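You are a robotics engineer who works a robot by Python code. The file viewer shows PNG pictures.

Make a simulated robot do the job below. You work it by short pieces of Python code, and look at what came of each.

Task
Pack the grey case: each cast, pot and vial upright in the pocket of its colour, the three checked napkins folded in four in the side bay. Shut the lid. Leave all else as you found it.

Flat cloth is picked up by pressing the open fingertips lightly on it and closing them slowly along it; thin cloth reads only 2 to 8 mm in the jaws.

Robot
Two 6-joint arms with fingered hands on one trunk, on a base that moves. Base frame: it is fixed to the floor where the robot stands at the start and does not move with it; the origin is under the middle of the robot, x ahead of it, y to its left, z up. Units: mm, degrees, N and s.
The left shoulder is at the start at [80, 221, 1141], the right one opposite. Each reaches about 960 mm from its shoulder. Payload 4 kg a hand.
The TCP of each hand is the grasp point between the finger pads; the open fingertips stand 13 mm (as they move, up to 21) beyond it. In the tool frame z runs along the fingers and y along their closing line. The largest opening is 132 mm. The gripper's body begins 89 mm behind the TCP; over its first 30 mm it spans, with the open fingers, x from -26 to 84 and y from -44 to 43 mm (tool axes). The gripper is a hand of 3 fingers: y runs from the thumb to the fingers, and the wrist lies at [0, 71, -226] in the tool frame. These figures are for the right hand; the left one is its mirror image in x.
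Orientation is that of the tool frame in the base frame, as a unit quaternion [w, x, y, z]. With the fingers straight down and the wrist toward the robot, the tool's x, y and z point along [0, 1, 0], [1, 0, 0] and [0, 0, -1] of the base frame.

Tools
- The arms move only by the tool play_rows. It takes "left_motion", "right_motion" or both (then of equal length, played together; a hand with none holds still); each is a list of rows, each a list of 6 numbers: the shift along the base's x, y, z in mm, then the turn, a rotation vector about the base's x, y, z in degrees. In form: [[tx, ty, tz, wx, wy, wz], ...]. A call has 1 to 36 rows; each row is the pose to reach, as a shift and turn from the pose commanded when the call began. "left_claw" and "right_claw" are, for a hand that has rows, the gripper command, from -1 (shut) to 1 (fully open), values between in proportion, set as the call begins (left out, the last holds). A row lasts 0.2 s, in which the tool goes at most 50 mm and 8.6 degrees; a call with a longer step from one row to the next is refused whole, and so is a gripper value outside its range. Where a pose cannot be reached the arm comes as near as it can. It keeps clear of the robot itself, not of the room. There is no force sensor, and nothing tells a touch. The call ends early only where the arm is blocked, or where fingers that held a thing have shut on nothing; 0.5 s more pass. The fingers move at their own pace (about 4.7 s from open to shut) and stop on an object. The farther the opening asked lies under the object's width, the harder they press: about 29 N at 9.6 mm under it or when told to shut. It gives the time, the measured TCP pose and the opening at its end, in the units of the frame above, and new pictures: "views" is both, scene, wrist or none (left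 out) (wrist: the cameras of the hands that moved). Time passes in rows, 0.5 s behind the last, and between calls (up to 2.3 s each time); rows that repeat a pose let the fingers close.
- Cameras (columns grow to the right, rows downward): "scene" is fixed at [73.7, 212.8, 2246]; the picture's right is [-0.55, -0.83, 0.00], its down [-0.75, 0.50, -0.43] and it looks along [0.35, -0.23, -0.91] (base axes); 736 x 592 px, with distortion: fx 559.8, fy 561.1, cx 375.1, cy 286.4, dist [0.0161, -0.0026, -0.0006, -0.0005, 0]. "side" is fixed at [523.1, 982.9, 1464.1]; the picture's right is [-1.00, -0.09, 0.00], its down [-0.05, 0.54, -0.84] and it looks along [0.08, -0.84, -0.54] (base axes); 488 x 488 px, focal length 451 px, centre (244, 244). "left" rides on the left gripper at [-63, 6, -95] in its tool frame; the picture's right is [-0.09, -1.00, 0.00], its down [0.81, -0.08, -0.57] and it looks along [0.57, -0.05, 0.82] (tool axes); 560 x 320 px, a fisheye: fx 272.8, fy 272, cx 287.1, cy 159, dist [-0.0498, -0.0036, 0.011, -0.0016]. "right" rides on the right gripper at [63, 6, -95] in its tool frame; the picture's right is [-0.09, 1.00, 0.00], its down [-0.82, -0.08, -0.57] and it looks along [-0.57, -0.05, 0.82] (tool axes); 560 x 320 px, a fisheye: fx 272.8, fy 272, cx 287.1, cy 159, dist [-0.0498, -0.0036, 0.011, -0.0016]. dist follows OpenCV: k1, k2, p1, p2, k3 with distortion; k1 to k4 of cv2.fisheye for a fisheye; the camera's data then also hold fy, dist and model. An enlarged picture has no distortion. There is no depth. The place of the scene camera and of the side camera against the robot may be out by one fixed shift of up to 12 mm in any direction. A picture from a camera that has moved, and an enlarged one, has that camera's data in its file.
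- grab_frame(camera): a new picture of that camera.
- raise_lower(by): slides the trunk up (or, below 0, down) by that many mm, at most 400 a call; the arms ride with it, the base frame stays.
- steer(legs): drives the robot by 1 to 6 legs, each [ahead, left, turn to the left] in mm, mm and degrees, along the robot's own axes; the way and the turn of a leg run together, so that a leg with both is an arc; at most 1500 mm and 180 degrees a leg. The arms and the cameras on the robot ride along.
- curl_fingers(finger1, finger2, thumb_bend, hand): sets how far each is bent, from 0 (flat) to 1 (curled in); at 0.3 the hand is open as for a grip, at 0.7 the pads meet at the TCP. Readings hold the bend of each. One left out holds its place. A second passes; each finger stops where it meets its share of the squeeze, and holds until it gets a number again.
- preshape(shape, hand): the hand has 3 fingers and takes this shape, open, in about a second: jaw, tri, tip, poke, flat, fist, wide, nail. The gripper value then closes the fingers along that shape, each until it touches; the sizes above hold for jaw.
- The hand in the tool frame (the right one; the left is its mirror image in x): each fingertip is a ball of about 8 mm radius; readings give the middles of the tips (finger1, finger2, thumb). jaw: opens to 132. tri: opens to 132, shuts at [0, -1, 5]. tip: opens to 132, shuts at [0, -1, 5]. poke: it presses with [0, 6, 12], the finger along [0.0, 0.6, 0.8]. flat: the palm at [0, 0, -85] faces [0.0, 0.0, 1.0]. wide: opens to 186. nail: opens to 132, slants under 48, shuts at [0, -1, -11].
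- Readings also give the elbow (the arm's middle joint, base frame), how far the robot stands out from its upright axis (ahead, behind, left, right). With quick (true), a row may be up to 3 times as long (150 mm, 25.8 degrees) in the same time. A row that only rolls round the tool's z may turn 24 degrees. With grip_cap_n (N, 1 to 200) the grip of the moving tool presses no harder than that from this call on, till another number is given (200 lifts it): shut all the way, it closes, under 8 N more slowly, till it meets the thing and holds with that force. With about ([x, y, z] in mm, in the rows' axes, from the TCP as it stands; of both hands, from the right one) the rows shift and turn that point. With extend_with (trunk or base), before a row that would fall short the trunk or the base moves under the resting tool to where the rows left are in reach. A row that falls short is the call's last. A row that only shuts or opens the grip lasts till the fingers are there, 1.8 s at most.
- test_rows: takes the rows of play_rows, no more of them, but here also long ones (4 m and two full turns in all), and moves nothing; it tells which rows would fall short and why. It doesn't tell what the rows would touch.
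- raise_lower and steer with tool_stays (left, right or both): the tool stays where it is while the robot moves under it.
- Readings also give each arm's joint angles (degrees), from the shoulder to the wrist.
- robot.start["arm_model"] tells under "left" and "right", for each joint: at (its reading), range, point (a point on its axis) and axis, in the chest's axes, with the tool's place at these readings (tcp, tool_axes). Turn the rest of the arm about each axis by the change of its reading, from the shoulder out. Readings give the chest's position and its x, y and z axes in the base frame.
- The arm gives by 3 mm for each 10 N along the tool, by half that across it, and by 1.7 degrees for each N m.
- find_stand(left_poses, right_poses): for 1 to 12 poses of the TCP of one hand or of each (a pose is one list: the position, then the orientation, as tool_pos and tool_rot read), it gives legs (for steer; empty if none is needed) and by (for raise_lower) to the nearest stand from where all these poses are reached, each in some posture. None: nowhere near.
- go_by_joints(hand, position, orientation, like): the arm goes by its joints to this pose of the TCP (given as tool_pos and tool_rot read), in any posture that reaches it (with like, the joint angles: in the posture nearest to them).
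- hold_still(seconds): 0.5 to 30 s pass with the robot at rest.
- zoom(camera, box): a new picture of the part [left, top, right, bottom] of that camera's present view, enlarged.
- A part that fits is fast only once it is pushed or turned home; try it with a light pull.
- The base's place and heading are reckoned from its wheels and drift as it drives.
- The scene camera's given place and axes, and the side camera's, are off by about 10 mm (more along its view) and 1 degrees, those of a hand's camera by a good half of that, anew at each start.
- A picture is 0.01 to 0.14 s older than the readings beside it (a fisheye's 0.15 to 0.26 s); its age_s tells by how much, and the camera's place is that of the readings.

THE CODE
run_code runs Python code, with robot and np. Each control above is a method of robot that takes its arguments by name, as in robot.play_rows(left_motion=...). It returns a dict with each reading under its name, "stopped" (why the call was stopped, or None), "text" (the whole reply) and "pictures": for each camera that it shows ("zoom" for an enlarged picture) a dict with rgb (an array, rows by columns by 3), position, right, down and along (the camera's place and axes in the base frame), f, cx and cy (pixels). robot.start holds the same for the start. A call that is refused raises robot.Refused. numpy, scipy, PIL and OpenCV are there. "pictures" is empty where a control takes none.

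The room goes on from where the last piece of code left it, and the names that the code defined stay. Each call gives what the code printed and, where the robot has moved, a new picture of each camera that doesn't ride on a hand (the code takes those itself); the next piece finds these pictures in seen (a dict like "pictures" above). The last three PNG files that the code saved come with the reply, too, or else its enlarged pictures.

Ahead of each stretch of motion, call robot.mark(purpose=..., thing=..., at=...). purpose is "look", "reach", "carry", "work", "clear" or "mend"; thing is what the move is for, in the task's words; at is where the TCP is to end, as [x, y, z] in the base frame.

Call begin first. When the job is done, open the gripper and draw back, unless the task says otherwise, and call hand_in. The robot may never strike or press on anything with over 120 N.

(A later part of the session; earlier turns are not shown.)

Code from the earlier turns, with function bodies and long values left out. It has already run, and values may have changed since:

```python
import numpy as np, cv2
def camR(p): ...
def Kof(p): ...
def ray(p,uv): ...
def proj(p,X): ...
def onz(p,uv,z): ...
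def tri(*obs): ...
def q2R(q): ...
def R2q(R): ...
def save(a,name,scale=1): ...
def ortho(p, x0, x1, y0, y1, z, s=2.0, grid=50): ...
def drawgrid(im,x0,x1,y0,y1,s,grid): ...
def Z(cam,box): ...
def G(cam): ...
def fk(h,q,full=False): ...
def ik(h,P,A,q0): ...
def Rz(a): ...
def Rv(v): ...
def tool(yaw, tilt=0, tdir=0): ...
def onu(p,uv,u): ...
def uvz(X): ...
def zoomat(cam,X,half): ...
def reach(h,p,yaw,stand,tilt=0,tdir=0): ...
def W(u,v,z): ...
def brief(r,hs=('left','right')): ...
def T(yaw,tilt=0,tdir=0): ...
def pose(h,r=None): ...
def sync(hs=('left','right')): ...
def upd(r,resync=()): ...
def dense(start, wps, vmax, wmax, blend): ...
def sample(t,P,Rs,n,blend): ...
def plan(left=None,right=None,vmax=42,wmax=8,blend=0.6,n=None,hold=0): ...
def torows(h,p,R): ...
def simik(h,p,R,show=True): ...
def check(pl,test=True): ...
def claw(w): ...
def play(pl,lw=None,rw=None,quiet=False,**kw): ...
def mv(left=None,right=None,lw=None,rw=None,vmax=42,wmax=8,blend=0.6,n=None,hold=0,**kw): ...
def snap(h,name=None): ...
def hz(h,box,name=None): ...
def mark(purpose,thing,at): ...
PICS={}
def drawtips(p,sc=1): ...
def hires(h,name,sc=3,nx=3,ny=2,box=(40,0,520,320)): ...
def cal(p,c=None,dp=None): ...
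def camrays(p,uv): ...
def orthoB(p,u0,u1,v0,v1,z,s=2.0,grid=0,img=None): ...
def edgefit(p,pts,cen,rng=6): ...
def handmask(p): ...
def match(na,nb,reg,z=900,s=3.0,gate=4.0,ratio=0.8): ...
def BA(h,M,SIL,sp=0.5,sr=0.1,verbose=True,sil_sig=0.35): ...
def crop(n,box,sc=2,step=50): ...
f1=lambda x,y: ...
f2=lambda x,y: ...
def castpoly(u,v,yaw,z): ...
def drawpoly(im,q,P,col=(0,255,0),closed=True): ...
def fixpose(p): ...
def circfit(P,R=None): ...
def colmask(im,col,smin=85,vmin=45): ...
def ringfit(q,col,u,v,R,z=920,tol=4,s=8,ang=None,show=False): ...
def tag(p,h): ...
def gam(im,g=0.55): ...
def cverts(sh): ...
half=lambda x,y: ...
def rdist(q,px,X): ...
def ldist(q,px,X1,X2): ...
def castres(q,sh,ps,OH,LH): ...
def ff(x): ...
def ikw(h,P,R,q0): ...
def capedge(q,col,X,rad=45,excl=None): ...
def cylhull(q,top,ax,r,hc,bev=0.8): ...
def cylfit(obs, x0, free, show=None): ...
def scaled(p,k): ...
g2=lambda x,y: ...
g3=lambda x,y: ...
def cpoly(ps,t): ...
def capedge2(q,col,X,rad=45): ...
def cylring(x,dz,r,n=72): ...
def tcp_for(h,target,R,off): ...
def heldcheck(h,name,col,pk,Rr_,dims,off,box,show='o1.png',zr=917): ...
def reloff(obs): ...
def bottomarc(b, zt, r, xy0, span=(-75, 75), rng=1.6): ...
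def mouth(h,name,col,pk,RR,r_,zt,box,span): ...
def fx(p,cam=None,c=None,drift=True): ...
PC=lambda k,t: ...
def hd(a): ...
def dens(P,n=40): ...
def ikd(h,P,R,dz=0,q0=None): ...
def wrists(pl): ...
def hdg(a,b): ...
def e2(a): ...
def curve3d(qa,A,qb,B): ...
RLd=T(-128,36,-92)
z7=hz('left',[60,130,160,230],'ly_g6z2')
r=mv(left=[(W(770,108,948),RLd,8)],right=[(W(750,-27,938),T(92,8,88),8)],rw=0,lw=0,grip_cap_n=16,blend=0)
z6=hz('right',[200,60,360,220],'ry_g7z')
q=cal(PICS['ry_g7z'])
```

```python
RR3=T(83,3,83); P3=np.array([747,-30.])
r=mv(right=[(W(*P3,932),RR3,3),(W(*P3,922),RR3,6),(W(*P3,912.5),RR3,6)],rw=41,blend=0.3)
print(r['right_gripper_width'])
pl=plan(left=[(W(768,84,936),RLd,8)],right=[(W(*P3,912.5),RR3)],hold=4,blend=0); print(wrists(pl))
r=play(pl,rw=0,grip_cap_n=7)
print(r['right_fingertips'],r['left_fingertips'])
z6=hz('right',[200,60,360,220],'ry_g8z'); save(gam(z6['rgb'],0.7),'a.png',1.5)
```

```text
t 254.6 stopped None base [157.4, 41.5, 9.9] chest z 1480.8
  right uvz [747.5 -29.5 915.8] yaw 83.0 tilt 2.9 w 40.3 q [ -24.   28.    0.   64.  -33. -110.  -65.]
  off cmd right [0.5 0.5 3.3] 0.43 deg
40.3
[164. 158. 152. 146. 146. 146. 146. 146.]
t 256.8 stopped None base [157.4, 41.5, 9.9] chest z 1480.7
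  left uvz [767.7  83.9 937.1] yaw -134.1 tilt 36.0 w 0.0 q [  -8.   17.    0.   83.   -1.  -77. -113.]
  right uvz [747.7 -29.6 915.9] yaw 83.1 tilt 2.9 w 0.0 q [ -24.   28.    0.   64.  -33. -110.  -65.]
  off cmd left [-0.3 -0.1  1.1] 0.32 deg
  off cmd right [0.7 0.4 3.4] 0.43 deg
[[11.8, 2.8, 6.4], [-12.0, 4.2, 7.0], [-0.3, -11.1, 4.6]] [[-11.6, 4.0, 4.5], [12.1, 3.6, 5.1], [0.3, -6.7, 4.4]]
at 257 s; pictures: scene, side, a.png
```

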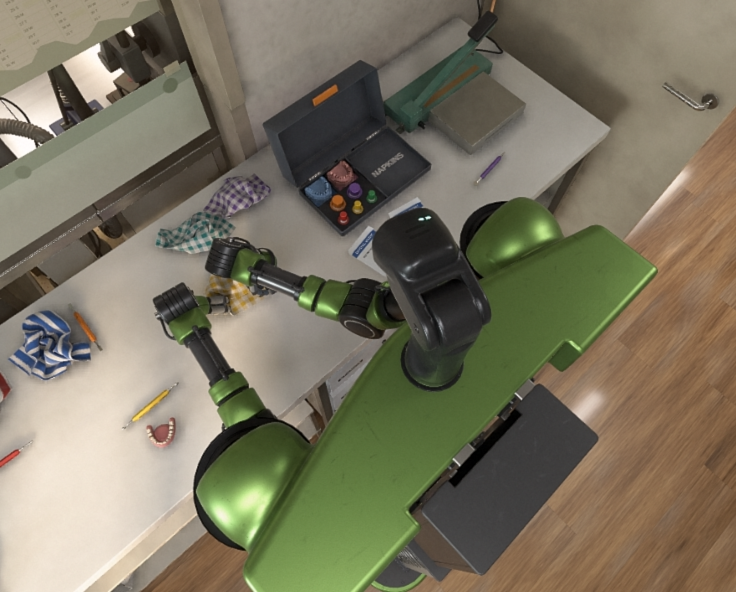

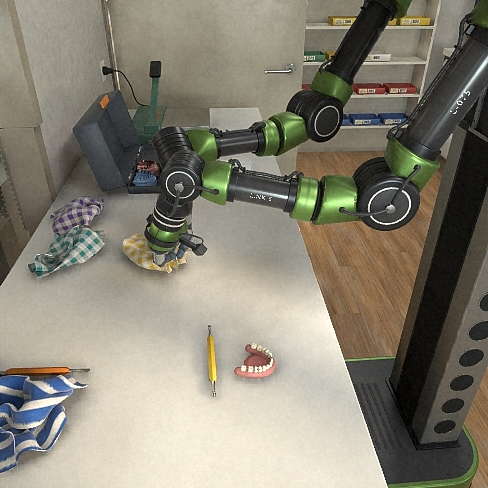

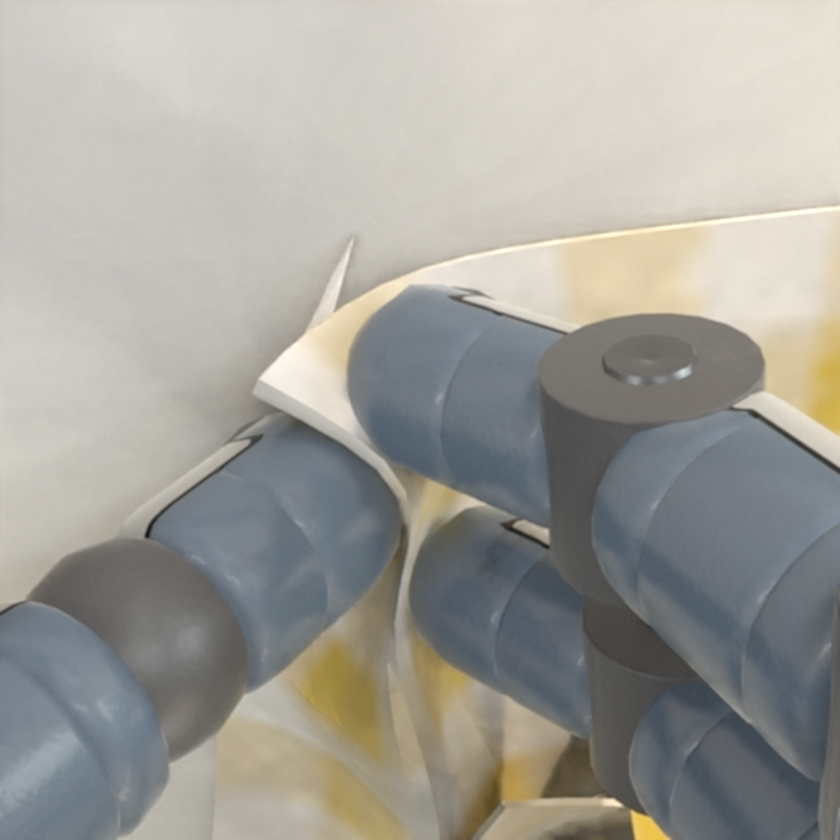

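```python
RLh=T(-138,22,-78); RRh=T(138,22,78)
wl=[(W(764,92,965),T(-128,34,-90),14),(W(765,100,1060),T(-130,26,-84),30),(W(765,100,1165),RLh,30),(W(690,100,1165),RLh,26)]
wr=[(W(750,-30,950),T(92,10,88),14),(W(762,-34,1058),T(122,20,82),30),(W(765,-36,1165),RRh,30),(W(690,-36,1165),RRh,26)]
pl=plan(left=wl,right=wr,blend=0.7); check(pl); print(wrists(pl)); print(np.round(np.linalg.norm(pl['left'][0]-pl['right'][0],axis=1)))
```

```text
left rows 14 maxerr 0 at 13 min [ -16.   16.    0.   85.  -16. -112. -127.] max [  -8.   25.    0.  125.   -1.  -79. -113.] end [ -16.   18.    0.  125.  -16. -112. -127.]
right rows 14 maxerr 0 at 13 min [ -23.   19.    0.   68.  -32. -112. -124.] max [ -16.   27.    0.  124.  -17. -103.  -69.] end [ -19.   19.    0.  124.  -19. -112. -124.]
every row is in reach
left fingertips at the last pose, as now bent (base frame): [[654.0, 213.0, 1158.0], [672.0, 200.0, 1166.0], [670.0, 214.0, 1161.0]]
right fingertips at the last pose, as now bent (base frame): [[678.0, 71.0, 1156.0], [690.0, 90.0, 1163.0], [696.0, 73.0, 1158.0]]
[155. 164. 171. 176. 182. 190. 198. 202. 205. 208. 211. 212. 212. 212.]
[120. 123. 126. 128. 131. 134. 135. 136. 136. 136. 136. 136. 136. 136.]
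at 257 s; pictures: scene, side
```

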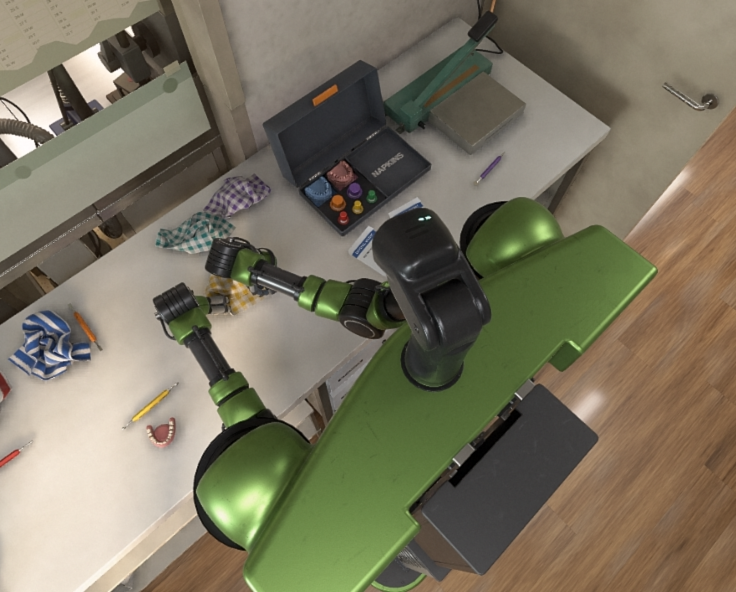

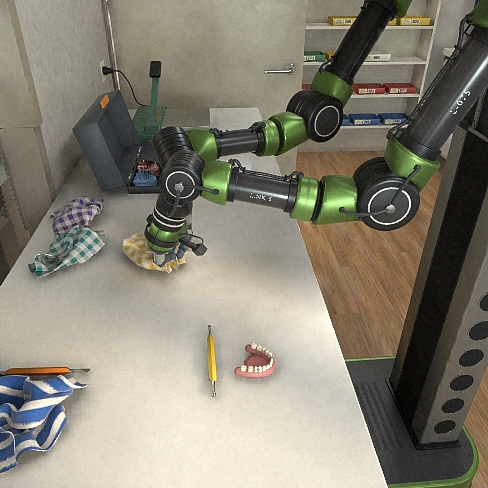

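```python
mark('work','yellow checked napkin',wr[-1][0])
r=play(pl,lw=0,rw=0,grip_cap_n=16)
print(r['right_fingertips'],r['left_fingertips'])
p=hires('right','ry_h1'); save(p['rgb'],'a.png',0.7); p=hires('left','ly_h1b')
z=Z('side',[120,120,280,280]); save(z['rgb'],'b.png',1.6)
zc=Z('scene',[190,235,305,335]); save(zc['rgb'],'c.png',1.2)
```

```text
t 260.8 stopped None base [157.4, 41.5, 9.9] chest z 1480.7
  left uvz [ 689.7   99.3 1166.6] yaw -139.9 tilt 22.1 w 0.0 q [ -16.   18.    0.  126.  -17. -112. -127.]
  right uvz [ 690.1  -36.1 1165.9] yaw 139.7 tilt 22.2 w 0.0 q [ -18.   19.    0.  124.  -18. -113. -124.]
  off cmd left [-0.3 -0.7  1.6] 0.09 deg
  off cmd right [ 0.1 -0.1  0.9] 0.45 deg
[[12.5, 0.9, 5.4], [-12.0, 2.5, 6.6], [0.4, -9.3, 3.6]] [[-11.6, 4.0, 4.5], [12.1, 3.6, 5.1], [-0.3, -5.8, 3.6]]
at 263 s; pictures: scene, side, a.png, b.png, c.png
```

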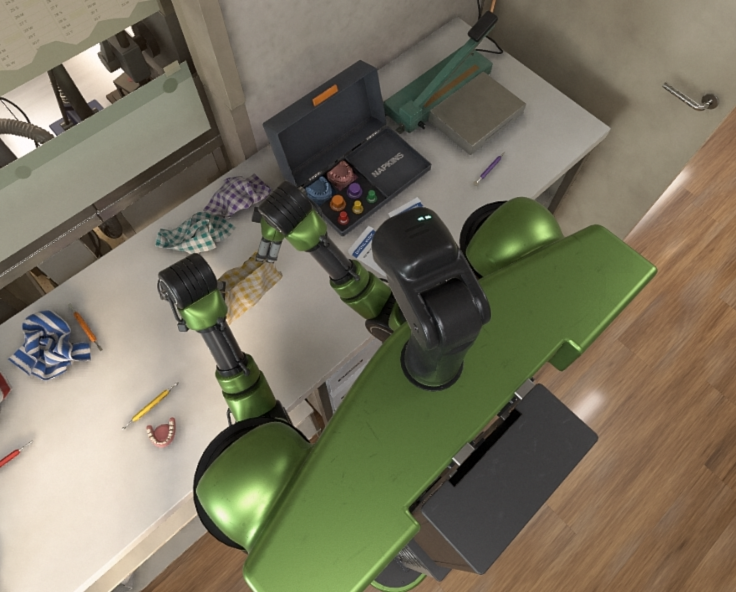

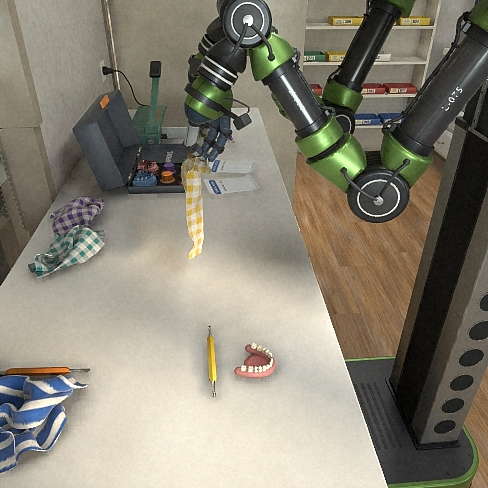

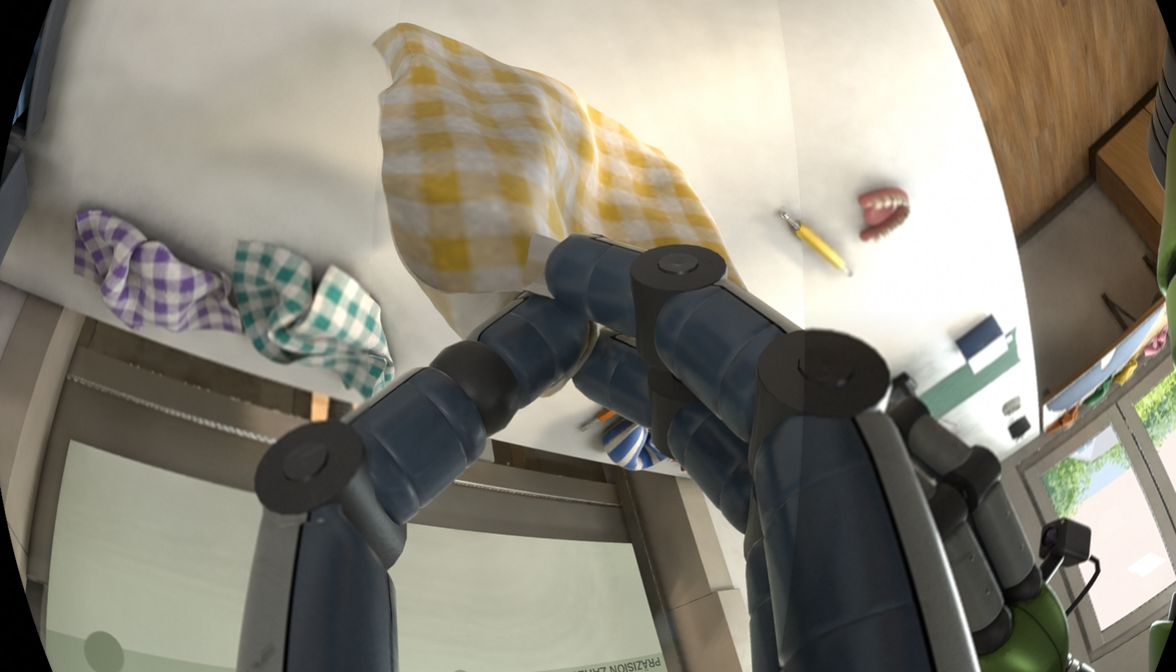

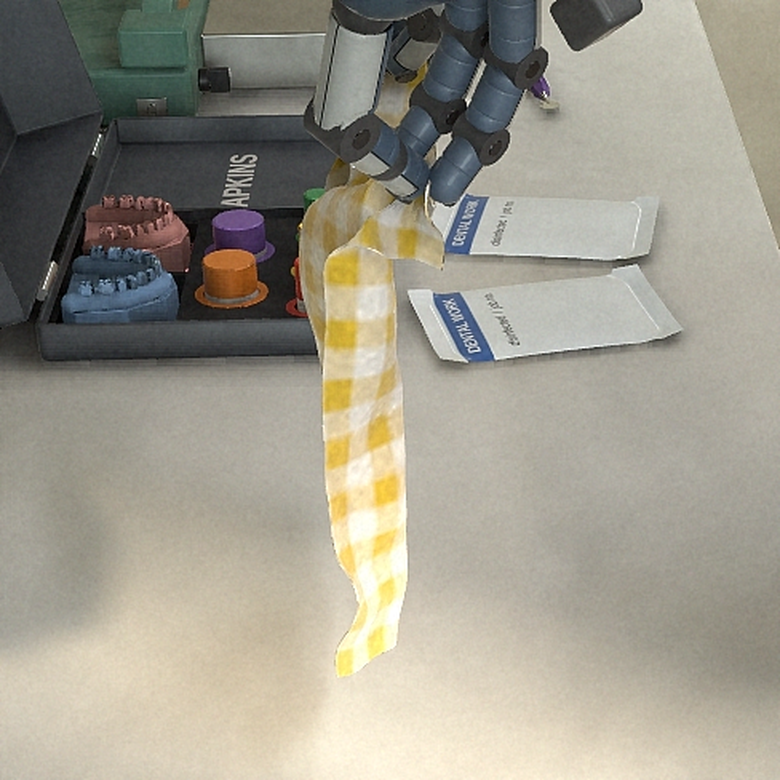

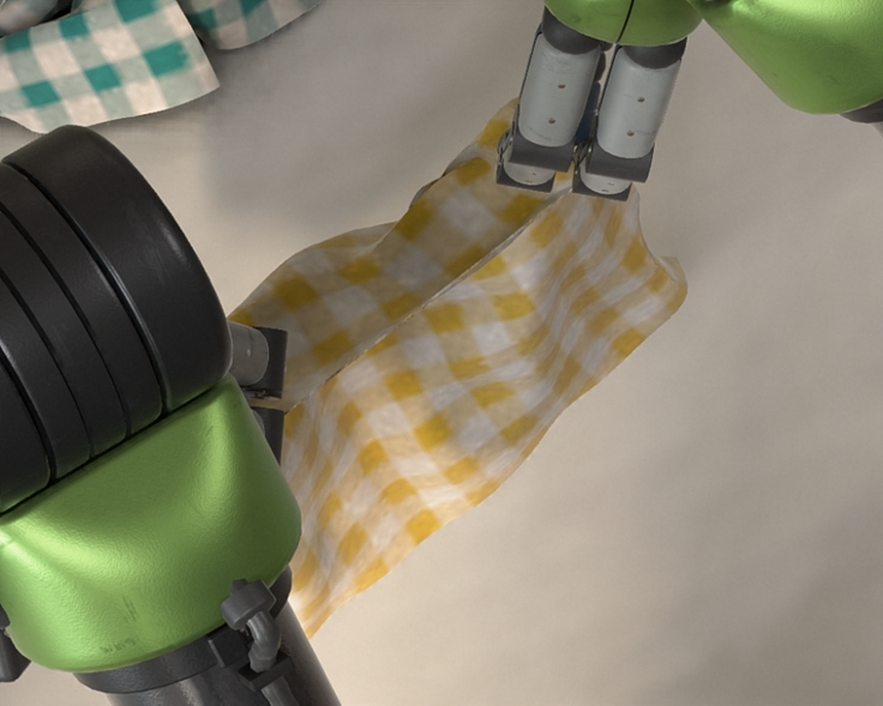

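```python
qr=cal(PICS['ry_h1']); qs=fx(z,'side'); qc=fx(zc,'scene'); ql=cal(PICS['ly_h1b'])
save(PICS['ly_h1b']['rgb'],'a.png',0.7)
X,e=tri((qc,np.array((678,262))/1.2),(qr,np.array((373,44))/0.7)); print('Y2',uvz(X),e)
X,e=tri((qc,np.array((686,295))/1.2),(qr,np.array((403,24))/0.7)); print('Y2b',uvz(X),e)
for zz in (930,945,960): print(uvz(onz(qs,np.array((340,677))/1.6,zz)))
```

```text
Y2 [728.8 -78.3 975.6] [5.365711273988013, 5.365711273988174]
Y2b [714.8 -71.8 976.1] [3.9129121897510353, 3.912912189751171]
[733.5  96.5 930. ]
[732.  118.8 945. ]
[730.5 141.  960. ]
at 263 s; pictures: a.png
```

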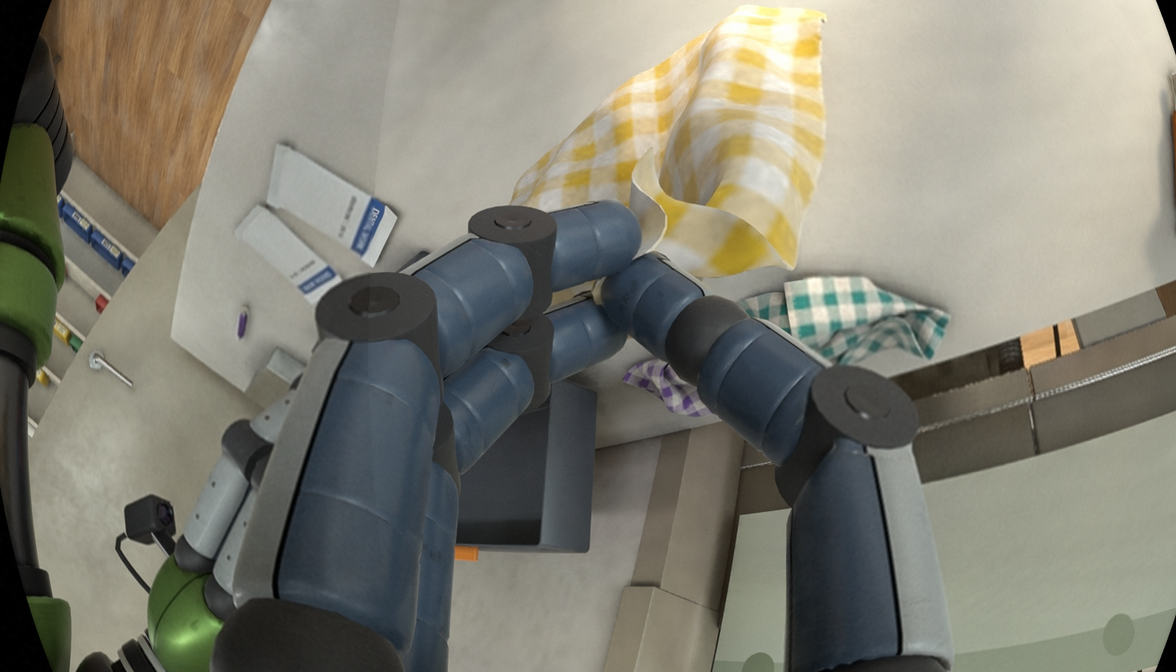

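```python
path=[(672,1116,24),(692,1104,32),(780,1078,38)]
wl=[(W(u,101,z),RLh,s) for u,z,s in path]
wr=[(W(u,-37,z),RRh,s) for u,z,s in path]
pl=plan(left=wl,right=wr,blend=0.5); check(pl)
mark('work','yellow checked napkin, first fold',W(850,-37,995))
r=play(pl)
z=Z('side',[110,170,240,300]); save(z['rgb'],'b.png',1.6)
zc=Z('scene',[185,235,295,335]); save(zc['rgb'],'c.png',1.2)
```

```text
left rows 6 maxerr 0 at 0 min [ -16.   12.    0.  102.  -16. -109. -126.] max [ -13.   21.    0.  125.  -14.  -92. -123.] end [ -13.   21.    0.  102.  -14.  -92. -123.]
right rows 6 maxerr 0 at 0 min [ -19.   12.    0.  102.  -19. -110. -123.] max [ -15.   21.    0.  125.  -16.  -93. -121.] end [ -15.   21.    0.  102.  -16.  -93. -121.]
every row is in reach
left fingertips at the last pose, as now bent (base frame): [[742.0, 228.0, 1071.0], [761.0, 215.0, 1079.0], [758.0, 229.0, 1074.0]]
right fingertips at the last pose, as now bent (base frame): [[769.0, 83.0, 1070.0], [781.0, 103.0, 1077.0], [784.0, 87.0, 1073.0]]
t 265.2 stopped None base [157.4, 41.5, 9.9] chest z 1480.7
  left uvz [ 778.5  100.5 1078.5] yaw -140.0 tilt 22.1 w 0.0 q [ -13.   20.    0.  104.  -14.  -93. -124.]
  right uvz [ 779.3  -37.2 1078.1] yaw 139.8 tilt 22.4 w 0.0 q [ -15.   21.    0.  103.  -15.  -93. -121.]
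  off cmd left [-1.5 -0.5  0.5] 0.20 deg
  off cmd right [-0.7 -0.2  0.1] 0.48 deg
at 266 s; pictures: scene, side, b.png, c.png
```

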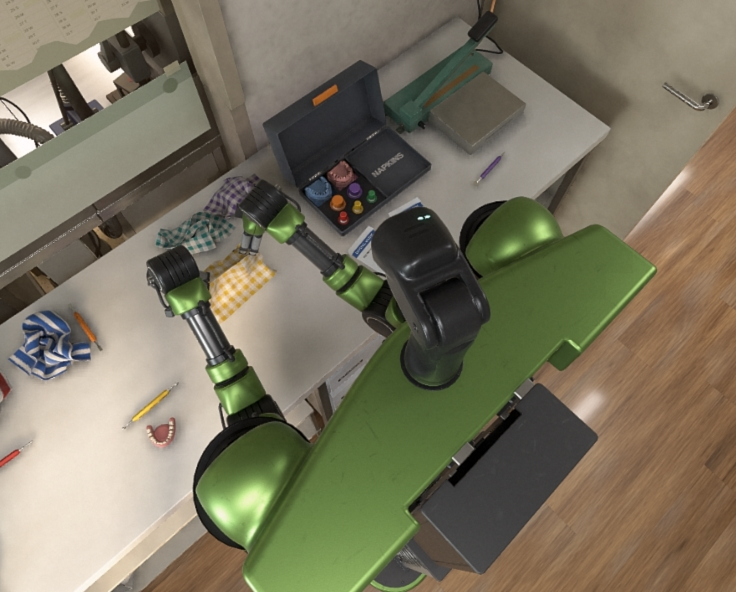

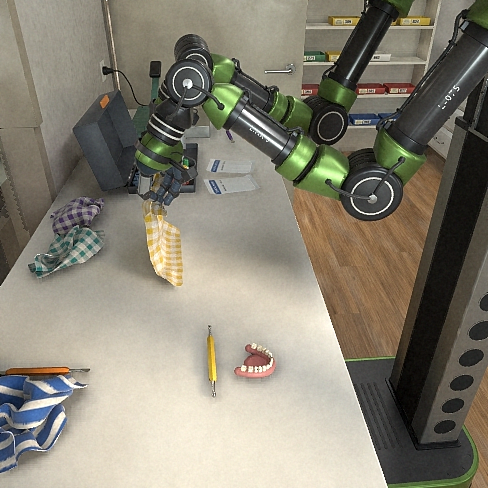

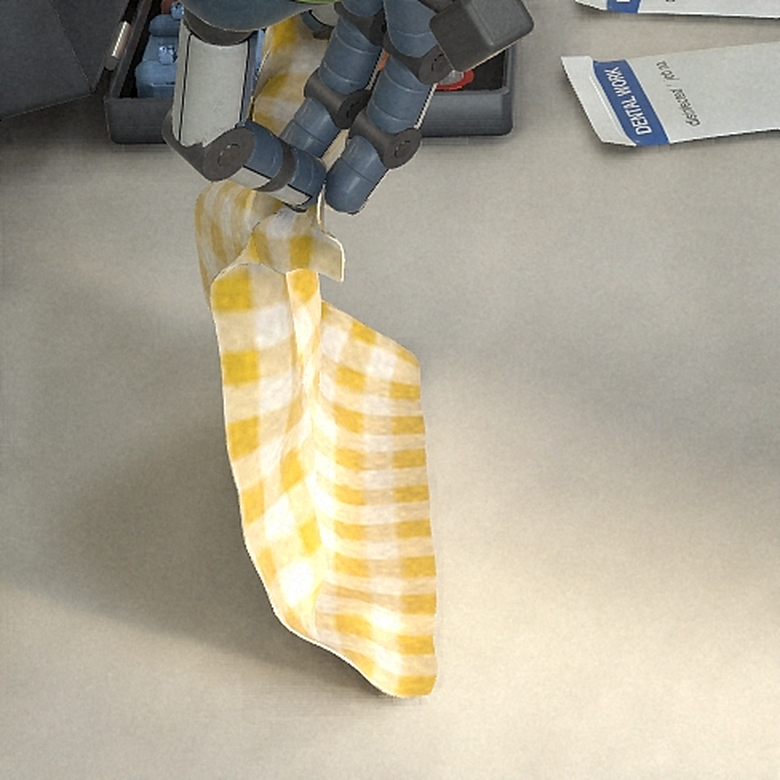

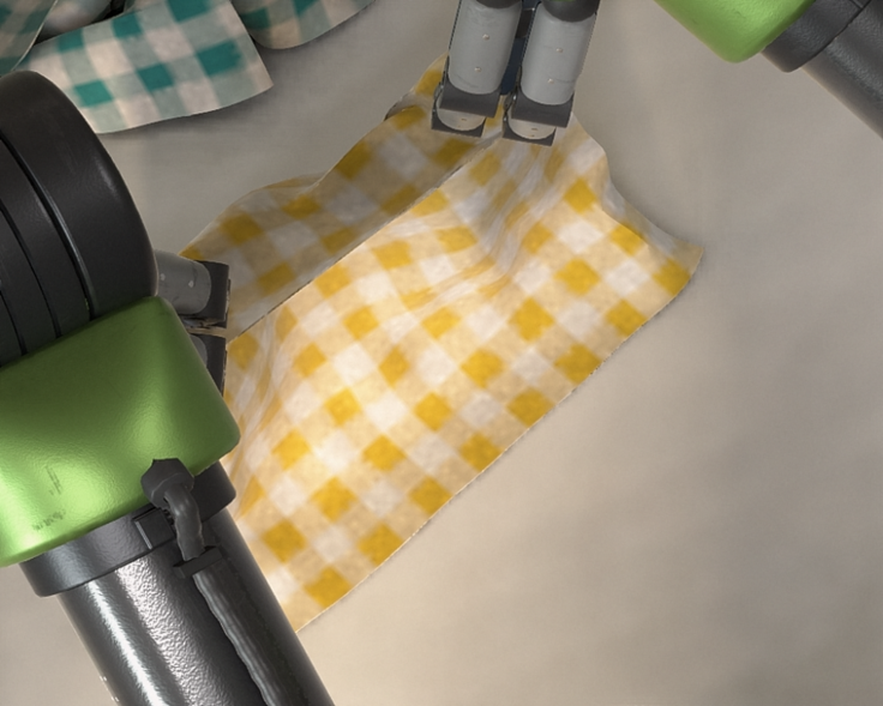

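```python
wl=[(W(832,101,1028),RLh,22),(W(858,101,988),RLh,18)]
wr=[(W(832,-38,1028),RRh,22),(W(858,-38,988),RRh,18)]
r=mv(left=wl,right=wr,blend=0.5)
zc=Z('scene',[175,225,295,345]); qc=fx(zc,'scene')
save(orthoB(qc,680,920,-120,180,902,3.5,grid=20),'a.png',1)
z=Z('side',[90,195,210,315]); save(z['rgb'],'c.png',1.7)
p=hires('left','ly_h2b'); save(p['rgb'],'b.png',0.6); p=hires('right','ry_h2')
```

```text
t 267.4 stopped None base [157.4, 41.5, 9.9] chest z 1480.7
  left uvz [857.2 100.3 989.1] yaw -139.9 tilt 22.2 w 0.0 q [ -11.   28.    0.   77.  -13.  -73. -120.]
  right uvz [857.6 -38.8 988.1] yaw 139.8 tilt 22.4 w 0.0 q [ -12.   28.    0.   76.  -15.  -73. -118.]
  off cmd left [-0.8 -0.7  1.1] 0.17 deg
  off cmd right [-0.4 -0.8  0.1] 0.38 deg
at 267 s; pictures: scene, side, a.png, c.png, b.png
```

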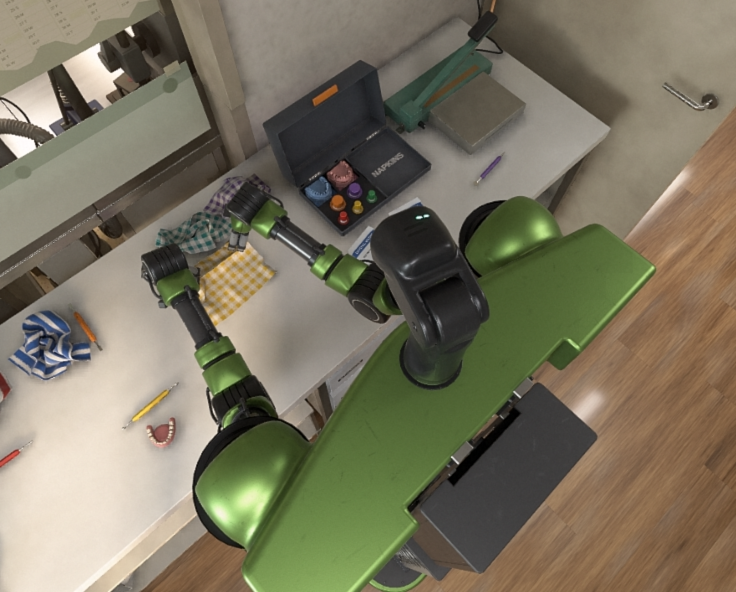

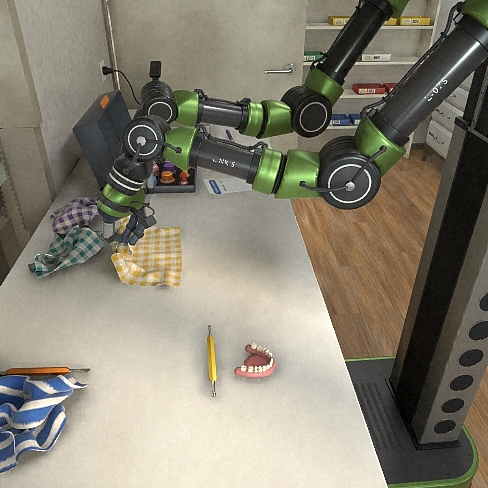

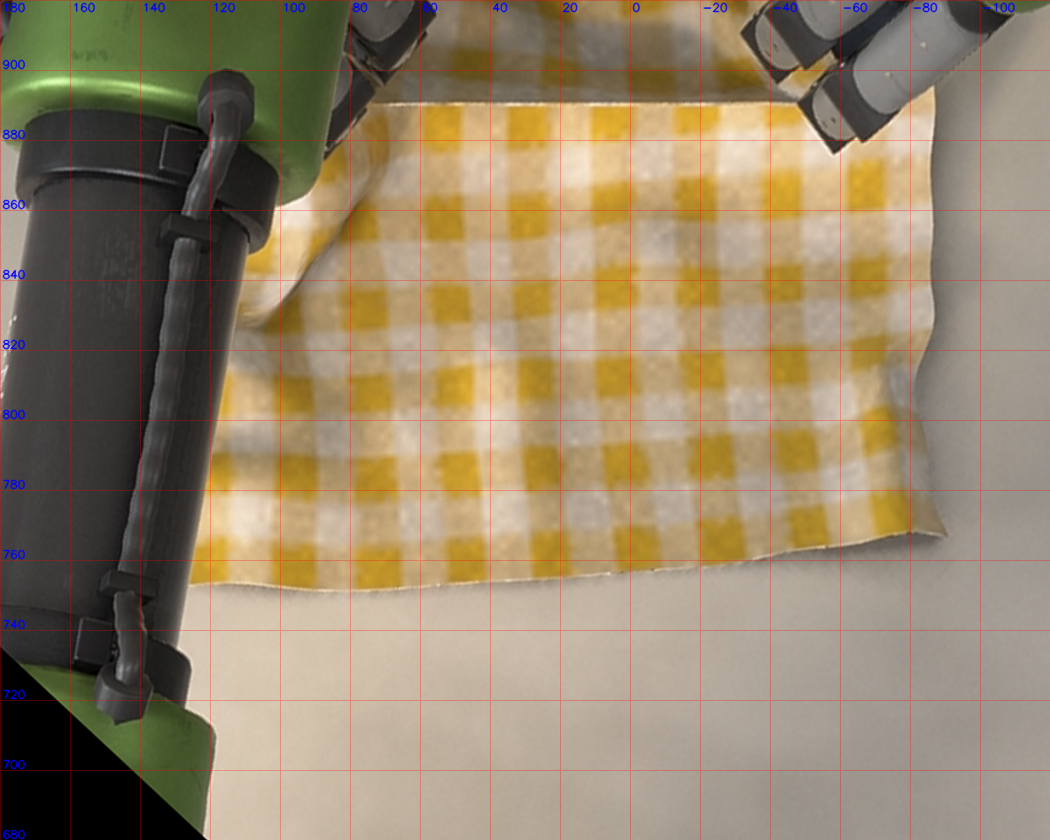

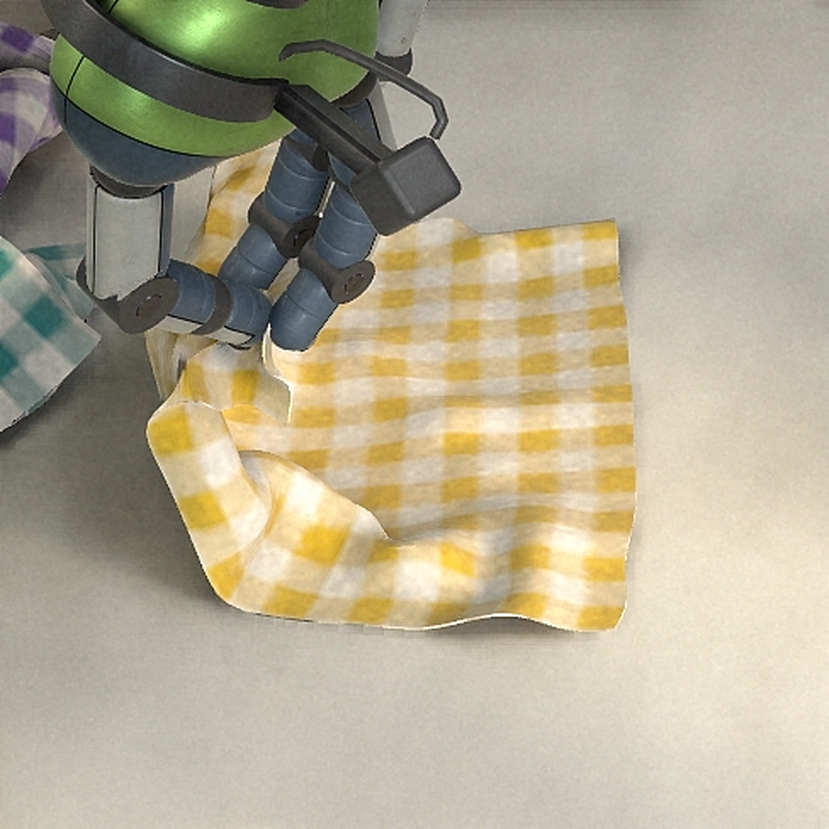

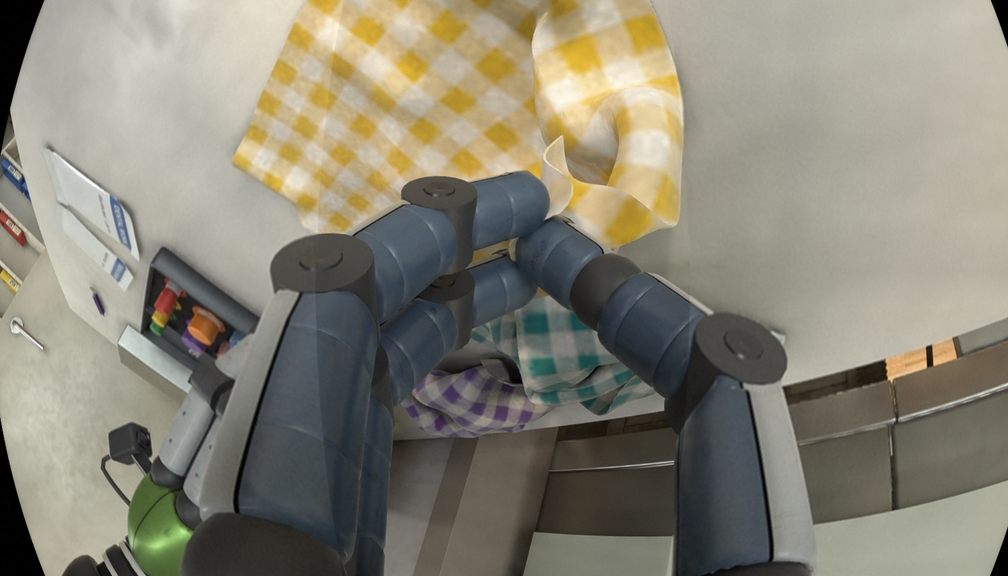

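```python
RLf=T(-98,26,-87); RRf=T(102,24,92)
wl=[(W(822,102,975),T(-118,24,-83),12),(W(778,101,936),RLf,12)]
wr=[(W(826,-38,975),T(120,23,85),12),(W(784,-38,936),RRf,12)]
pl=plan(left=wl,right=wr,blend=0.6); check(pl); print(wrists(pl))
mark('work','yellow checked napkin, first fold',W(779,-38,921))
r=play(pl)
zc=Z('scene',[175,225,295,345]); qc=fx(zc,'scene')
save(orthoB(qc,680,920,-120,180,905,3.5,grid=20),'a.png',1)
p=hires('right','ry_h3'); save(p['rgb'],'b.png',0.7); p=hires('left','ly_h3');  save(p['rgb'],'c.png',0.7)
```

```text
left rows 9 maxerr 0 at 2 min [ -12.   23.    0.   76.  -16.  -95. -115.] max [-11.  27.   0.  77. -15. -76. -87.] end [-12.  23.   0.  76. -15. -95. -87.]
right rows 9 maxerr 0 at 2 min [ -14.   26.    0.   73.  -18.  -95. -113.] max [-13.  28.   0.  76. -16. -77. -88.] end [-14.  26.   0.  73. -17. -95. -88.]
every row is in reach
left fingertips at the last pose, as now bent (base frame): [[740.0, 220.0, 933.0], [764.0, 221.0, 935.0], [752.0, 230.0, 931.0]]
right fingertips at the last pose, as now bent (base frame): [[768.0, 89.0, 930.0], [790.0, 98.0, 932.0], [783.0, 84.0, 929.0]]
[210. 207. 205. 204. 202. 202. 202. 202. 203.]
t 270.5 stopped None base [157.4, 41.5, 9.9] chest z 1480.7
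  left uvz [778.1 101.  937.4] yaw -99.2 tilt 25.7 w 0.0 q [-12.  23.   0.  77. -15. -96. -87.]
  right uvz [783.6 -38.7 936.9] yaw 102.9 tilt 24.2 w 0.0 q [-14.  25.   0.  74. -16. -95. -88.]
  off cmd left [0.1 0.  1.4] 0.29 deg
  off cmd right [-0.4 -0.7  0.9] 0.25 deg
at 271 s; pictures: scene, side, a.png, b.png, c.png
```

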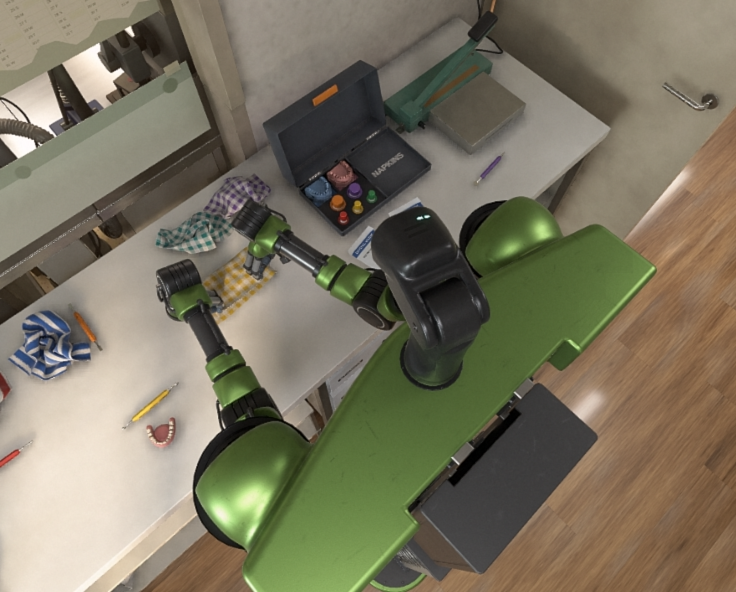

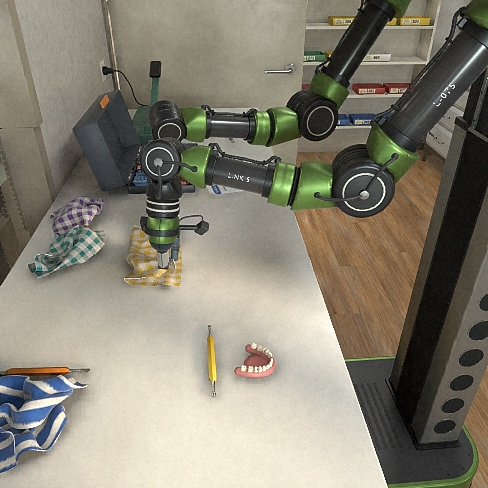

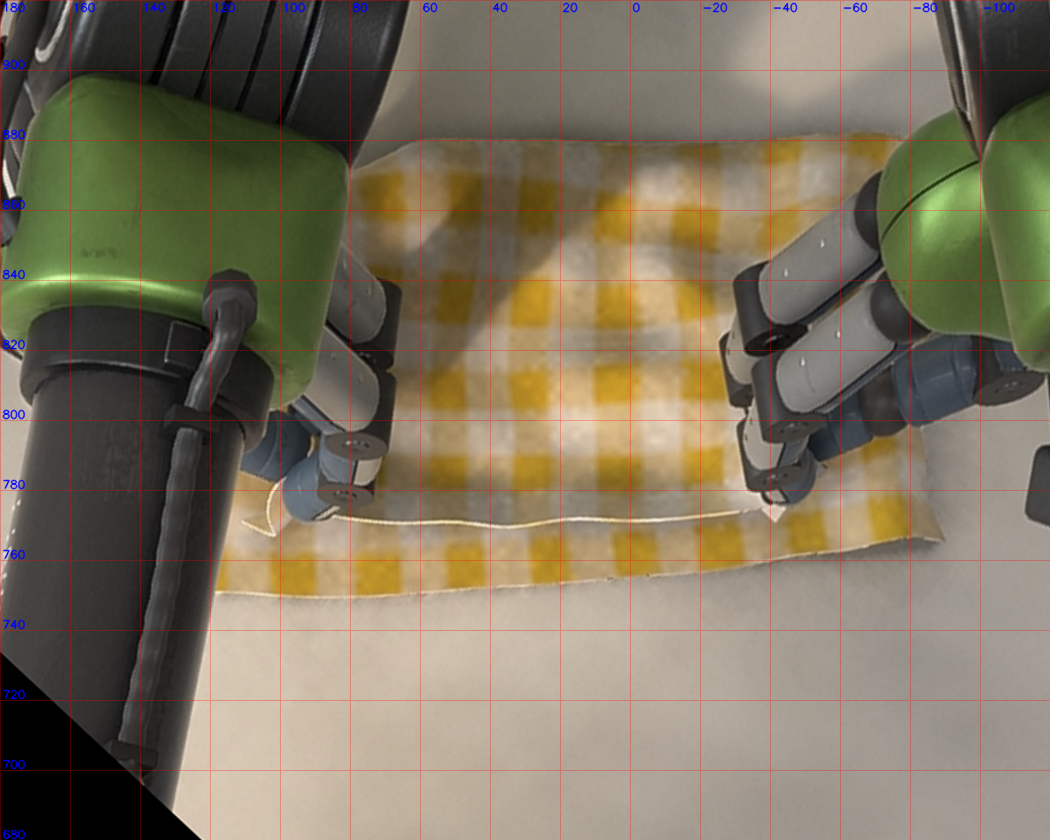

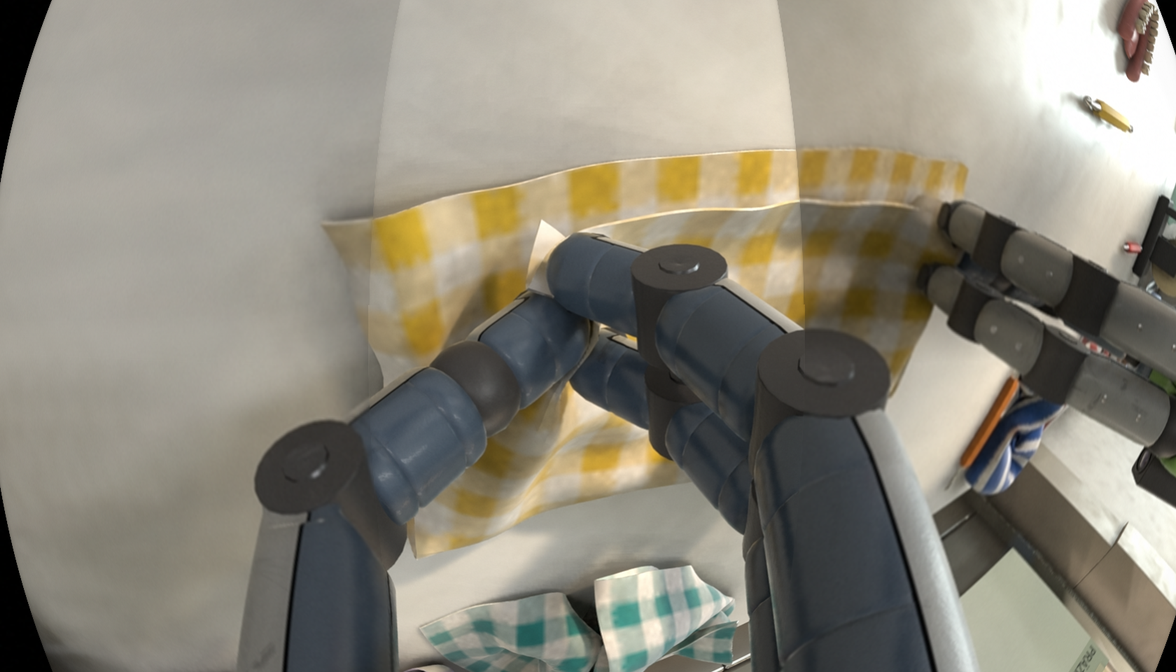

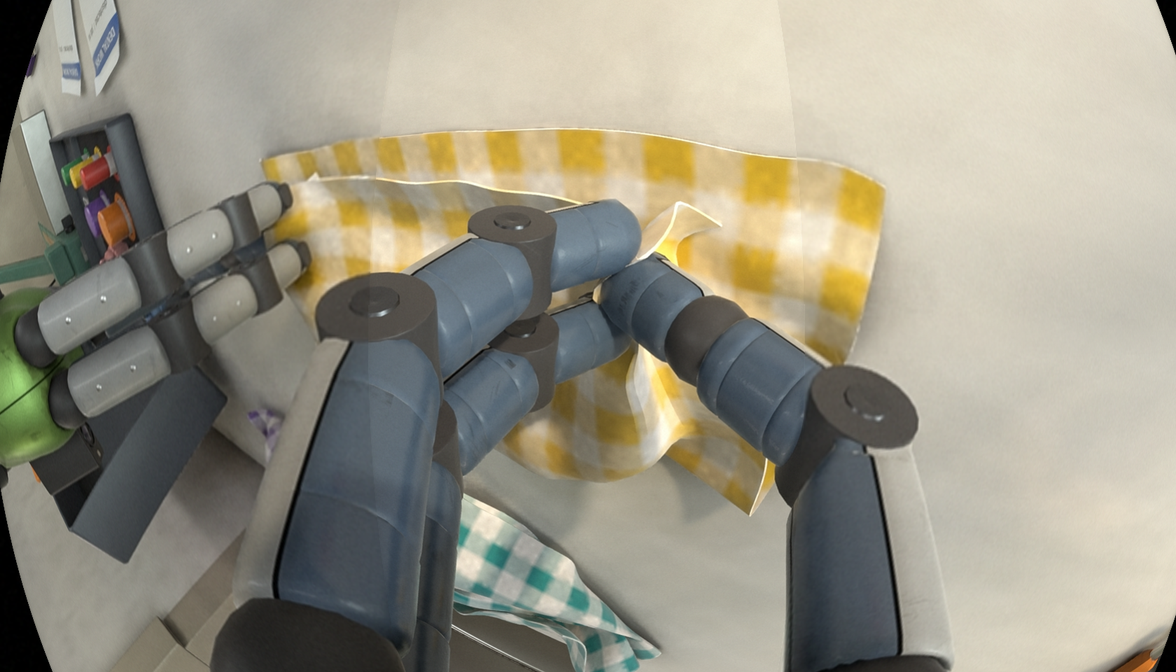

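```python
RLf=T(-92,25,-88); RRf=T(95,25,93)
r=mv(left=[(W(768,101,918.5),RLf,8)],right=[(W(779,-38,918.5),RRf,8)],blend=0.4)
wl=[(W(768,102,921.5),RLf,1.1),(W(767,130,921.8),RLf,8)]
wr=[(W(779,-39,921.5),RRf,1.1),(W(781,-68,921.8),RRf,8)]
r=mv(left=wl,right=wr,lw=16,rw=16,blend=0.3)
p=hires('right','ry_h4'); save(p['rgb'],'b.png',0.7); p=hires('left','ly_h4');  save(p['rgb'],'c.png',0.7)
```

```text
t 272.2 stopped None base [157.4, 41.5, 9.9] chest z 1480.7
  left uvz [768.  100.6 920.5] yaw -92.4 tilt 25.0 w 0.0 q [-12.  23.   0.  74. -15. -98. -82.]
  right uvz [779.2 -38.3 919.2] yaw 95.2 tilt 25.1 w 0.0 q [-14.  26.   0.  69. -15. -97. -82.]
  off cmd left [ 0.  -0.4  2. ] 0.25 deg
  off cmd right [ 0.2 -0.3  0.7] 0.18 deg
t 274.1 stopped None base [157.4, 41.5, 9.9] chest z 1480.7
  left uvz [767.  128.9 923.1] yaw -92.4 tilt 25.1 w 15.7 q [ -9.  22.   0.  76. -15. -98. -85.]
  right uvz [781.9 -68.4 922. ] yaw 95.2 tilt 25.2 w 15.0 q [-10.  26.   0.  71. -15. -97. -86.]
  off cmd left [ 0.  -1.1  1.3] 0.15 deg
  off cmd right [ 0.9 -0.4  0.2] 0.25 deg
at 274 s; pictures: scene, side, b.png, c.png
```

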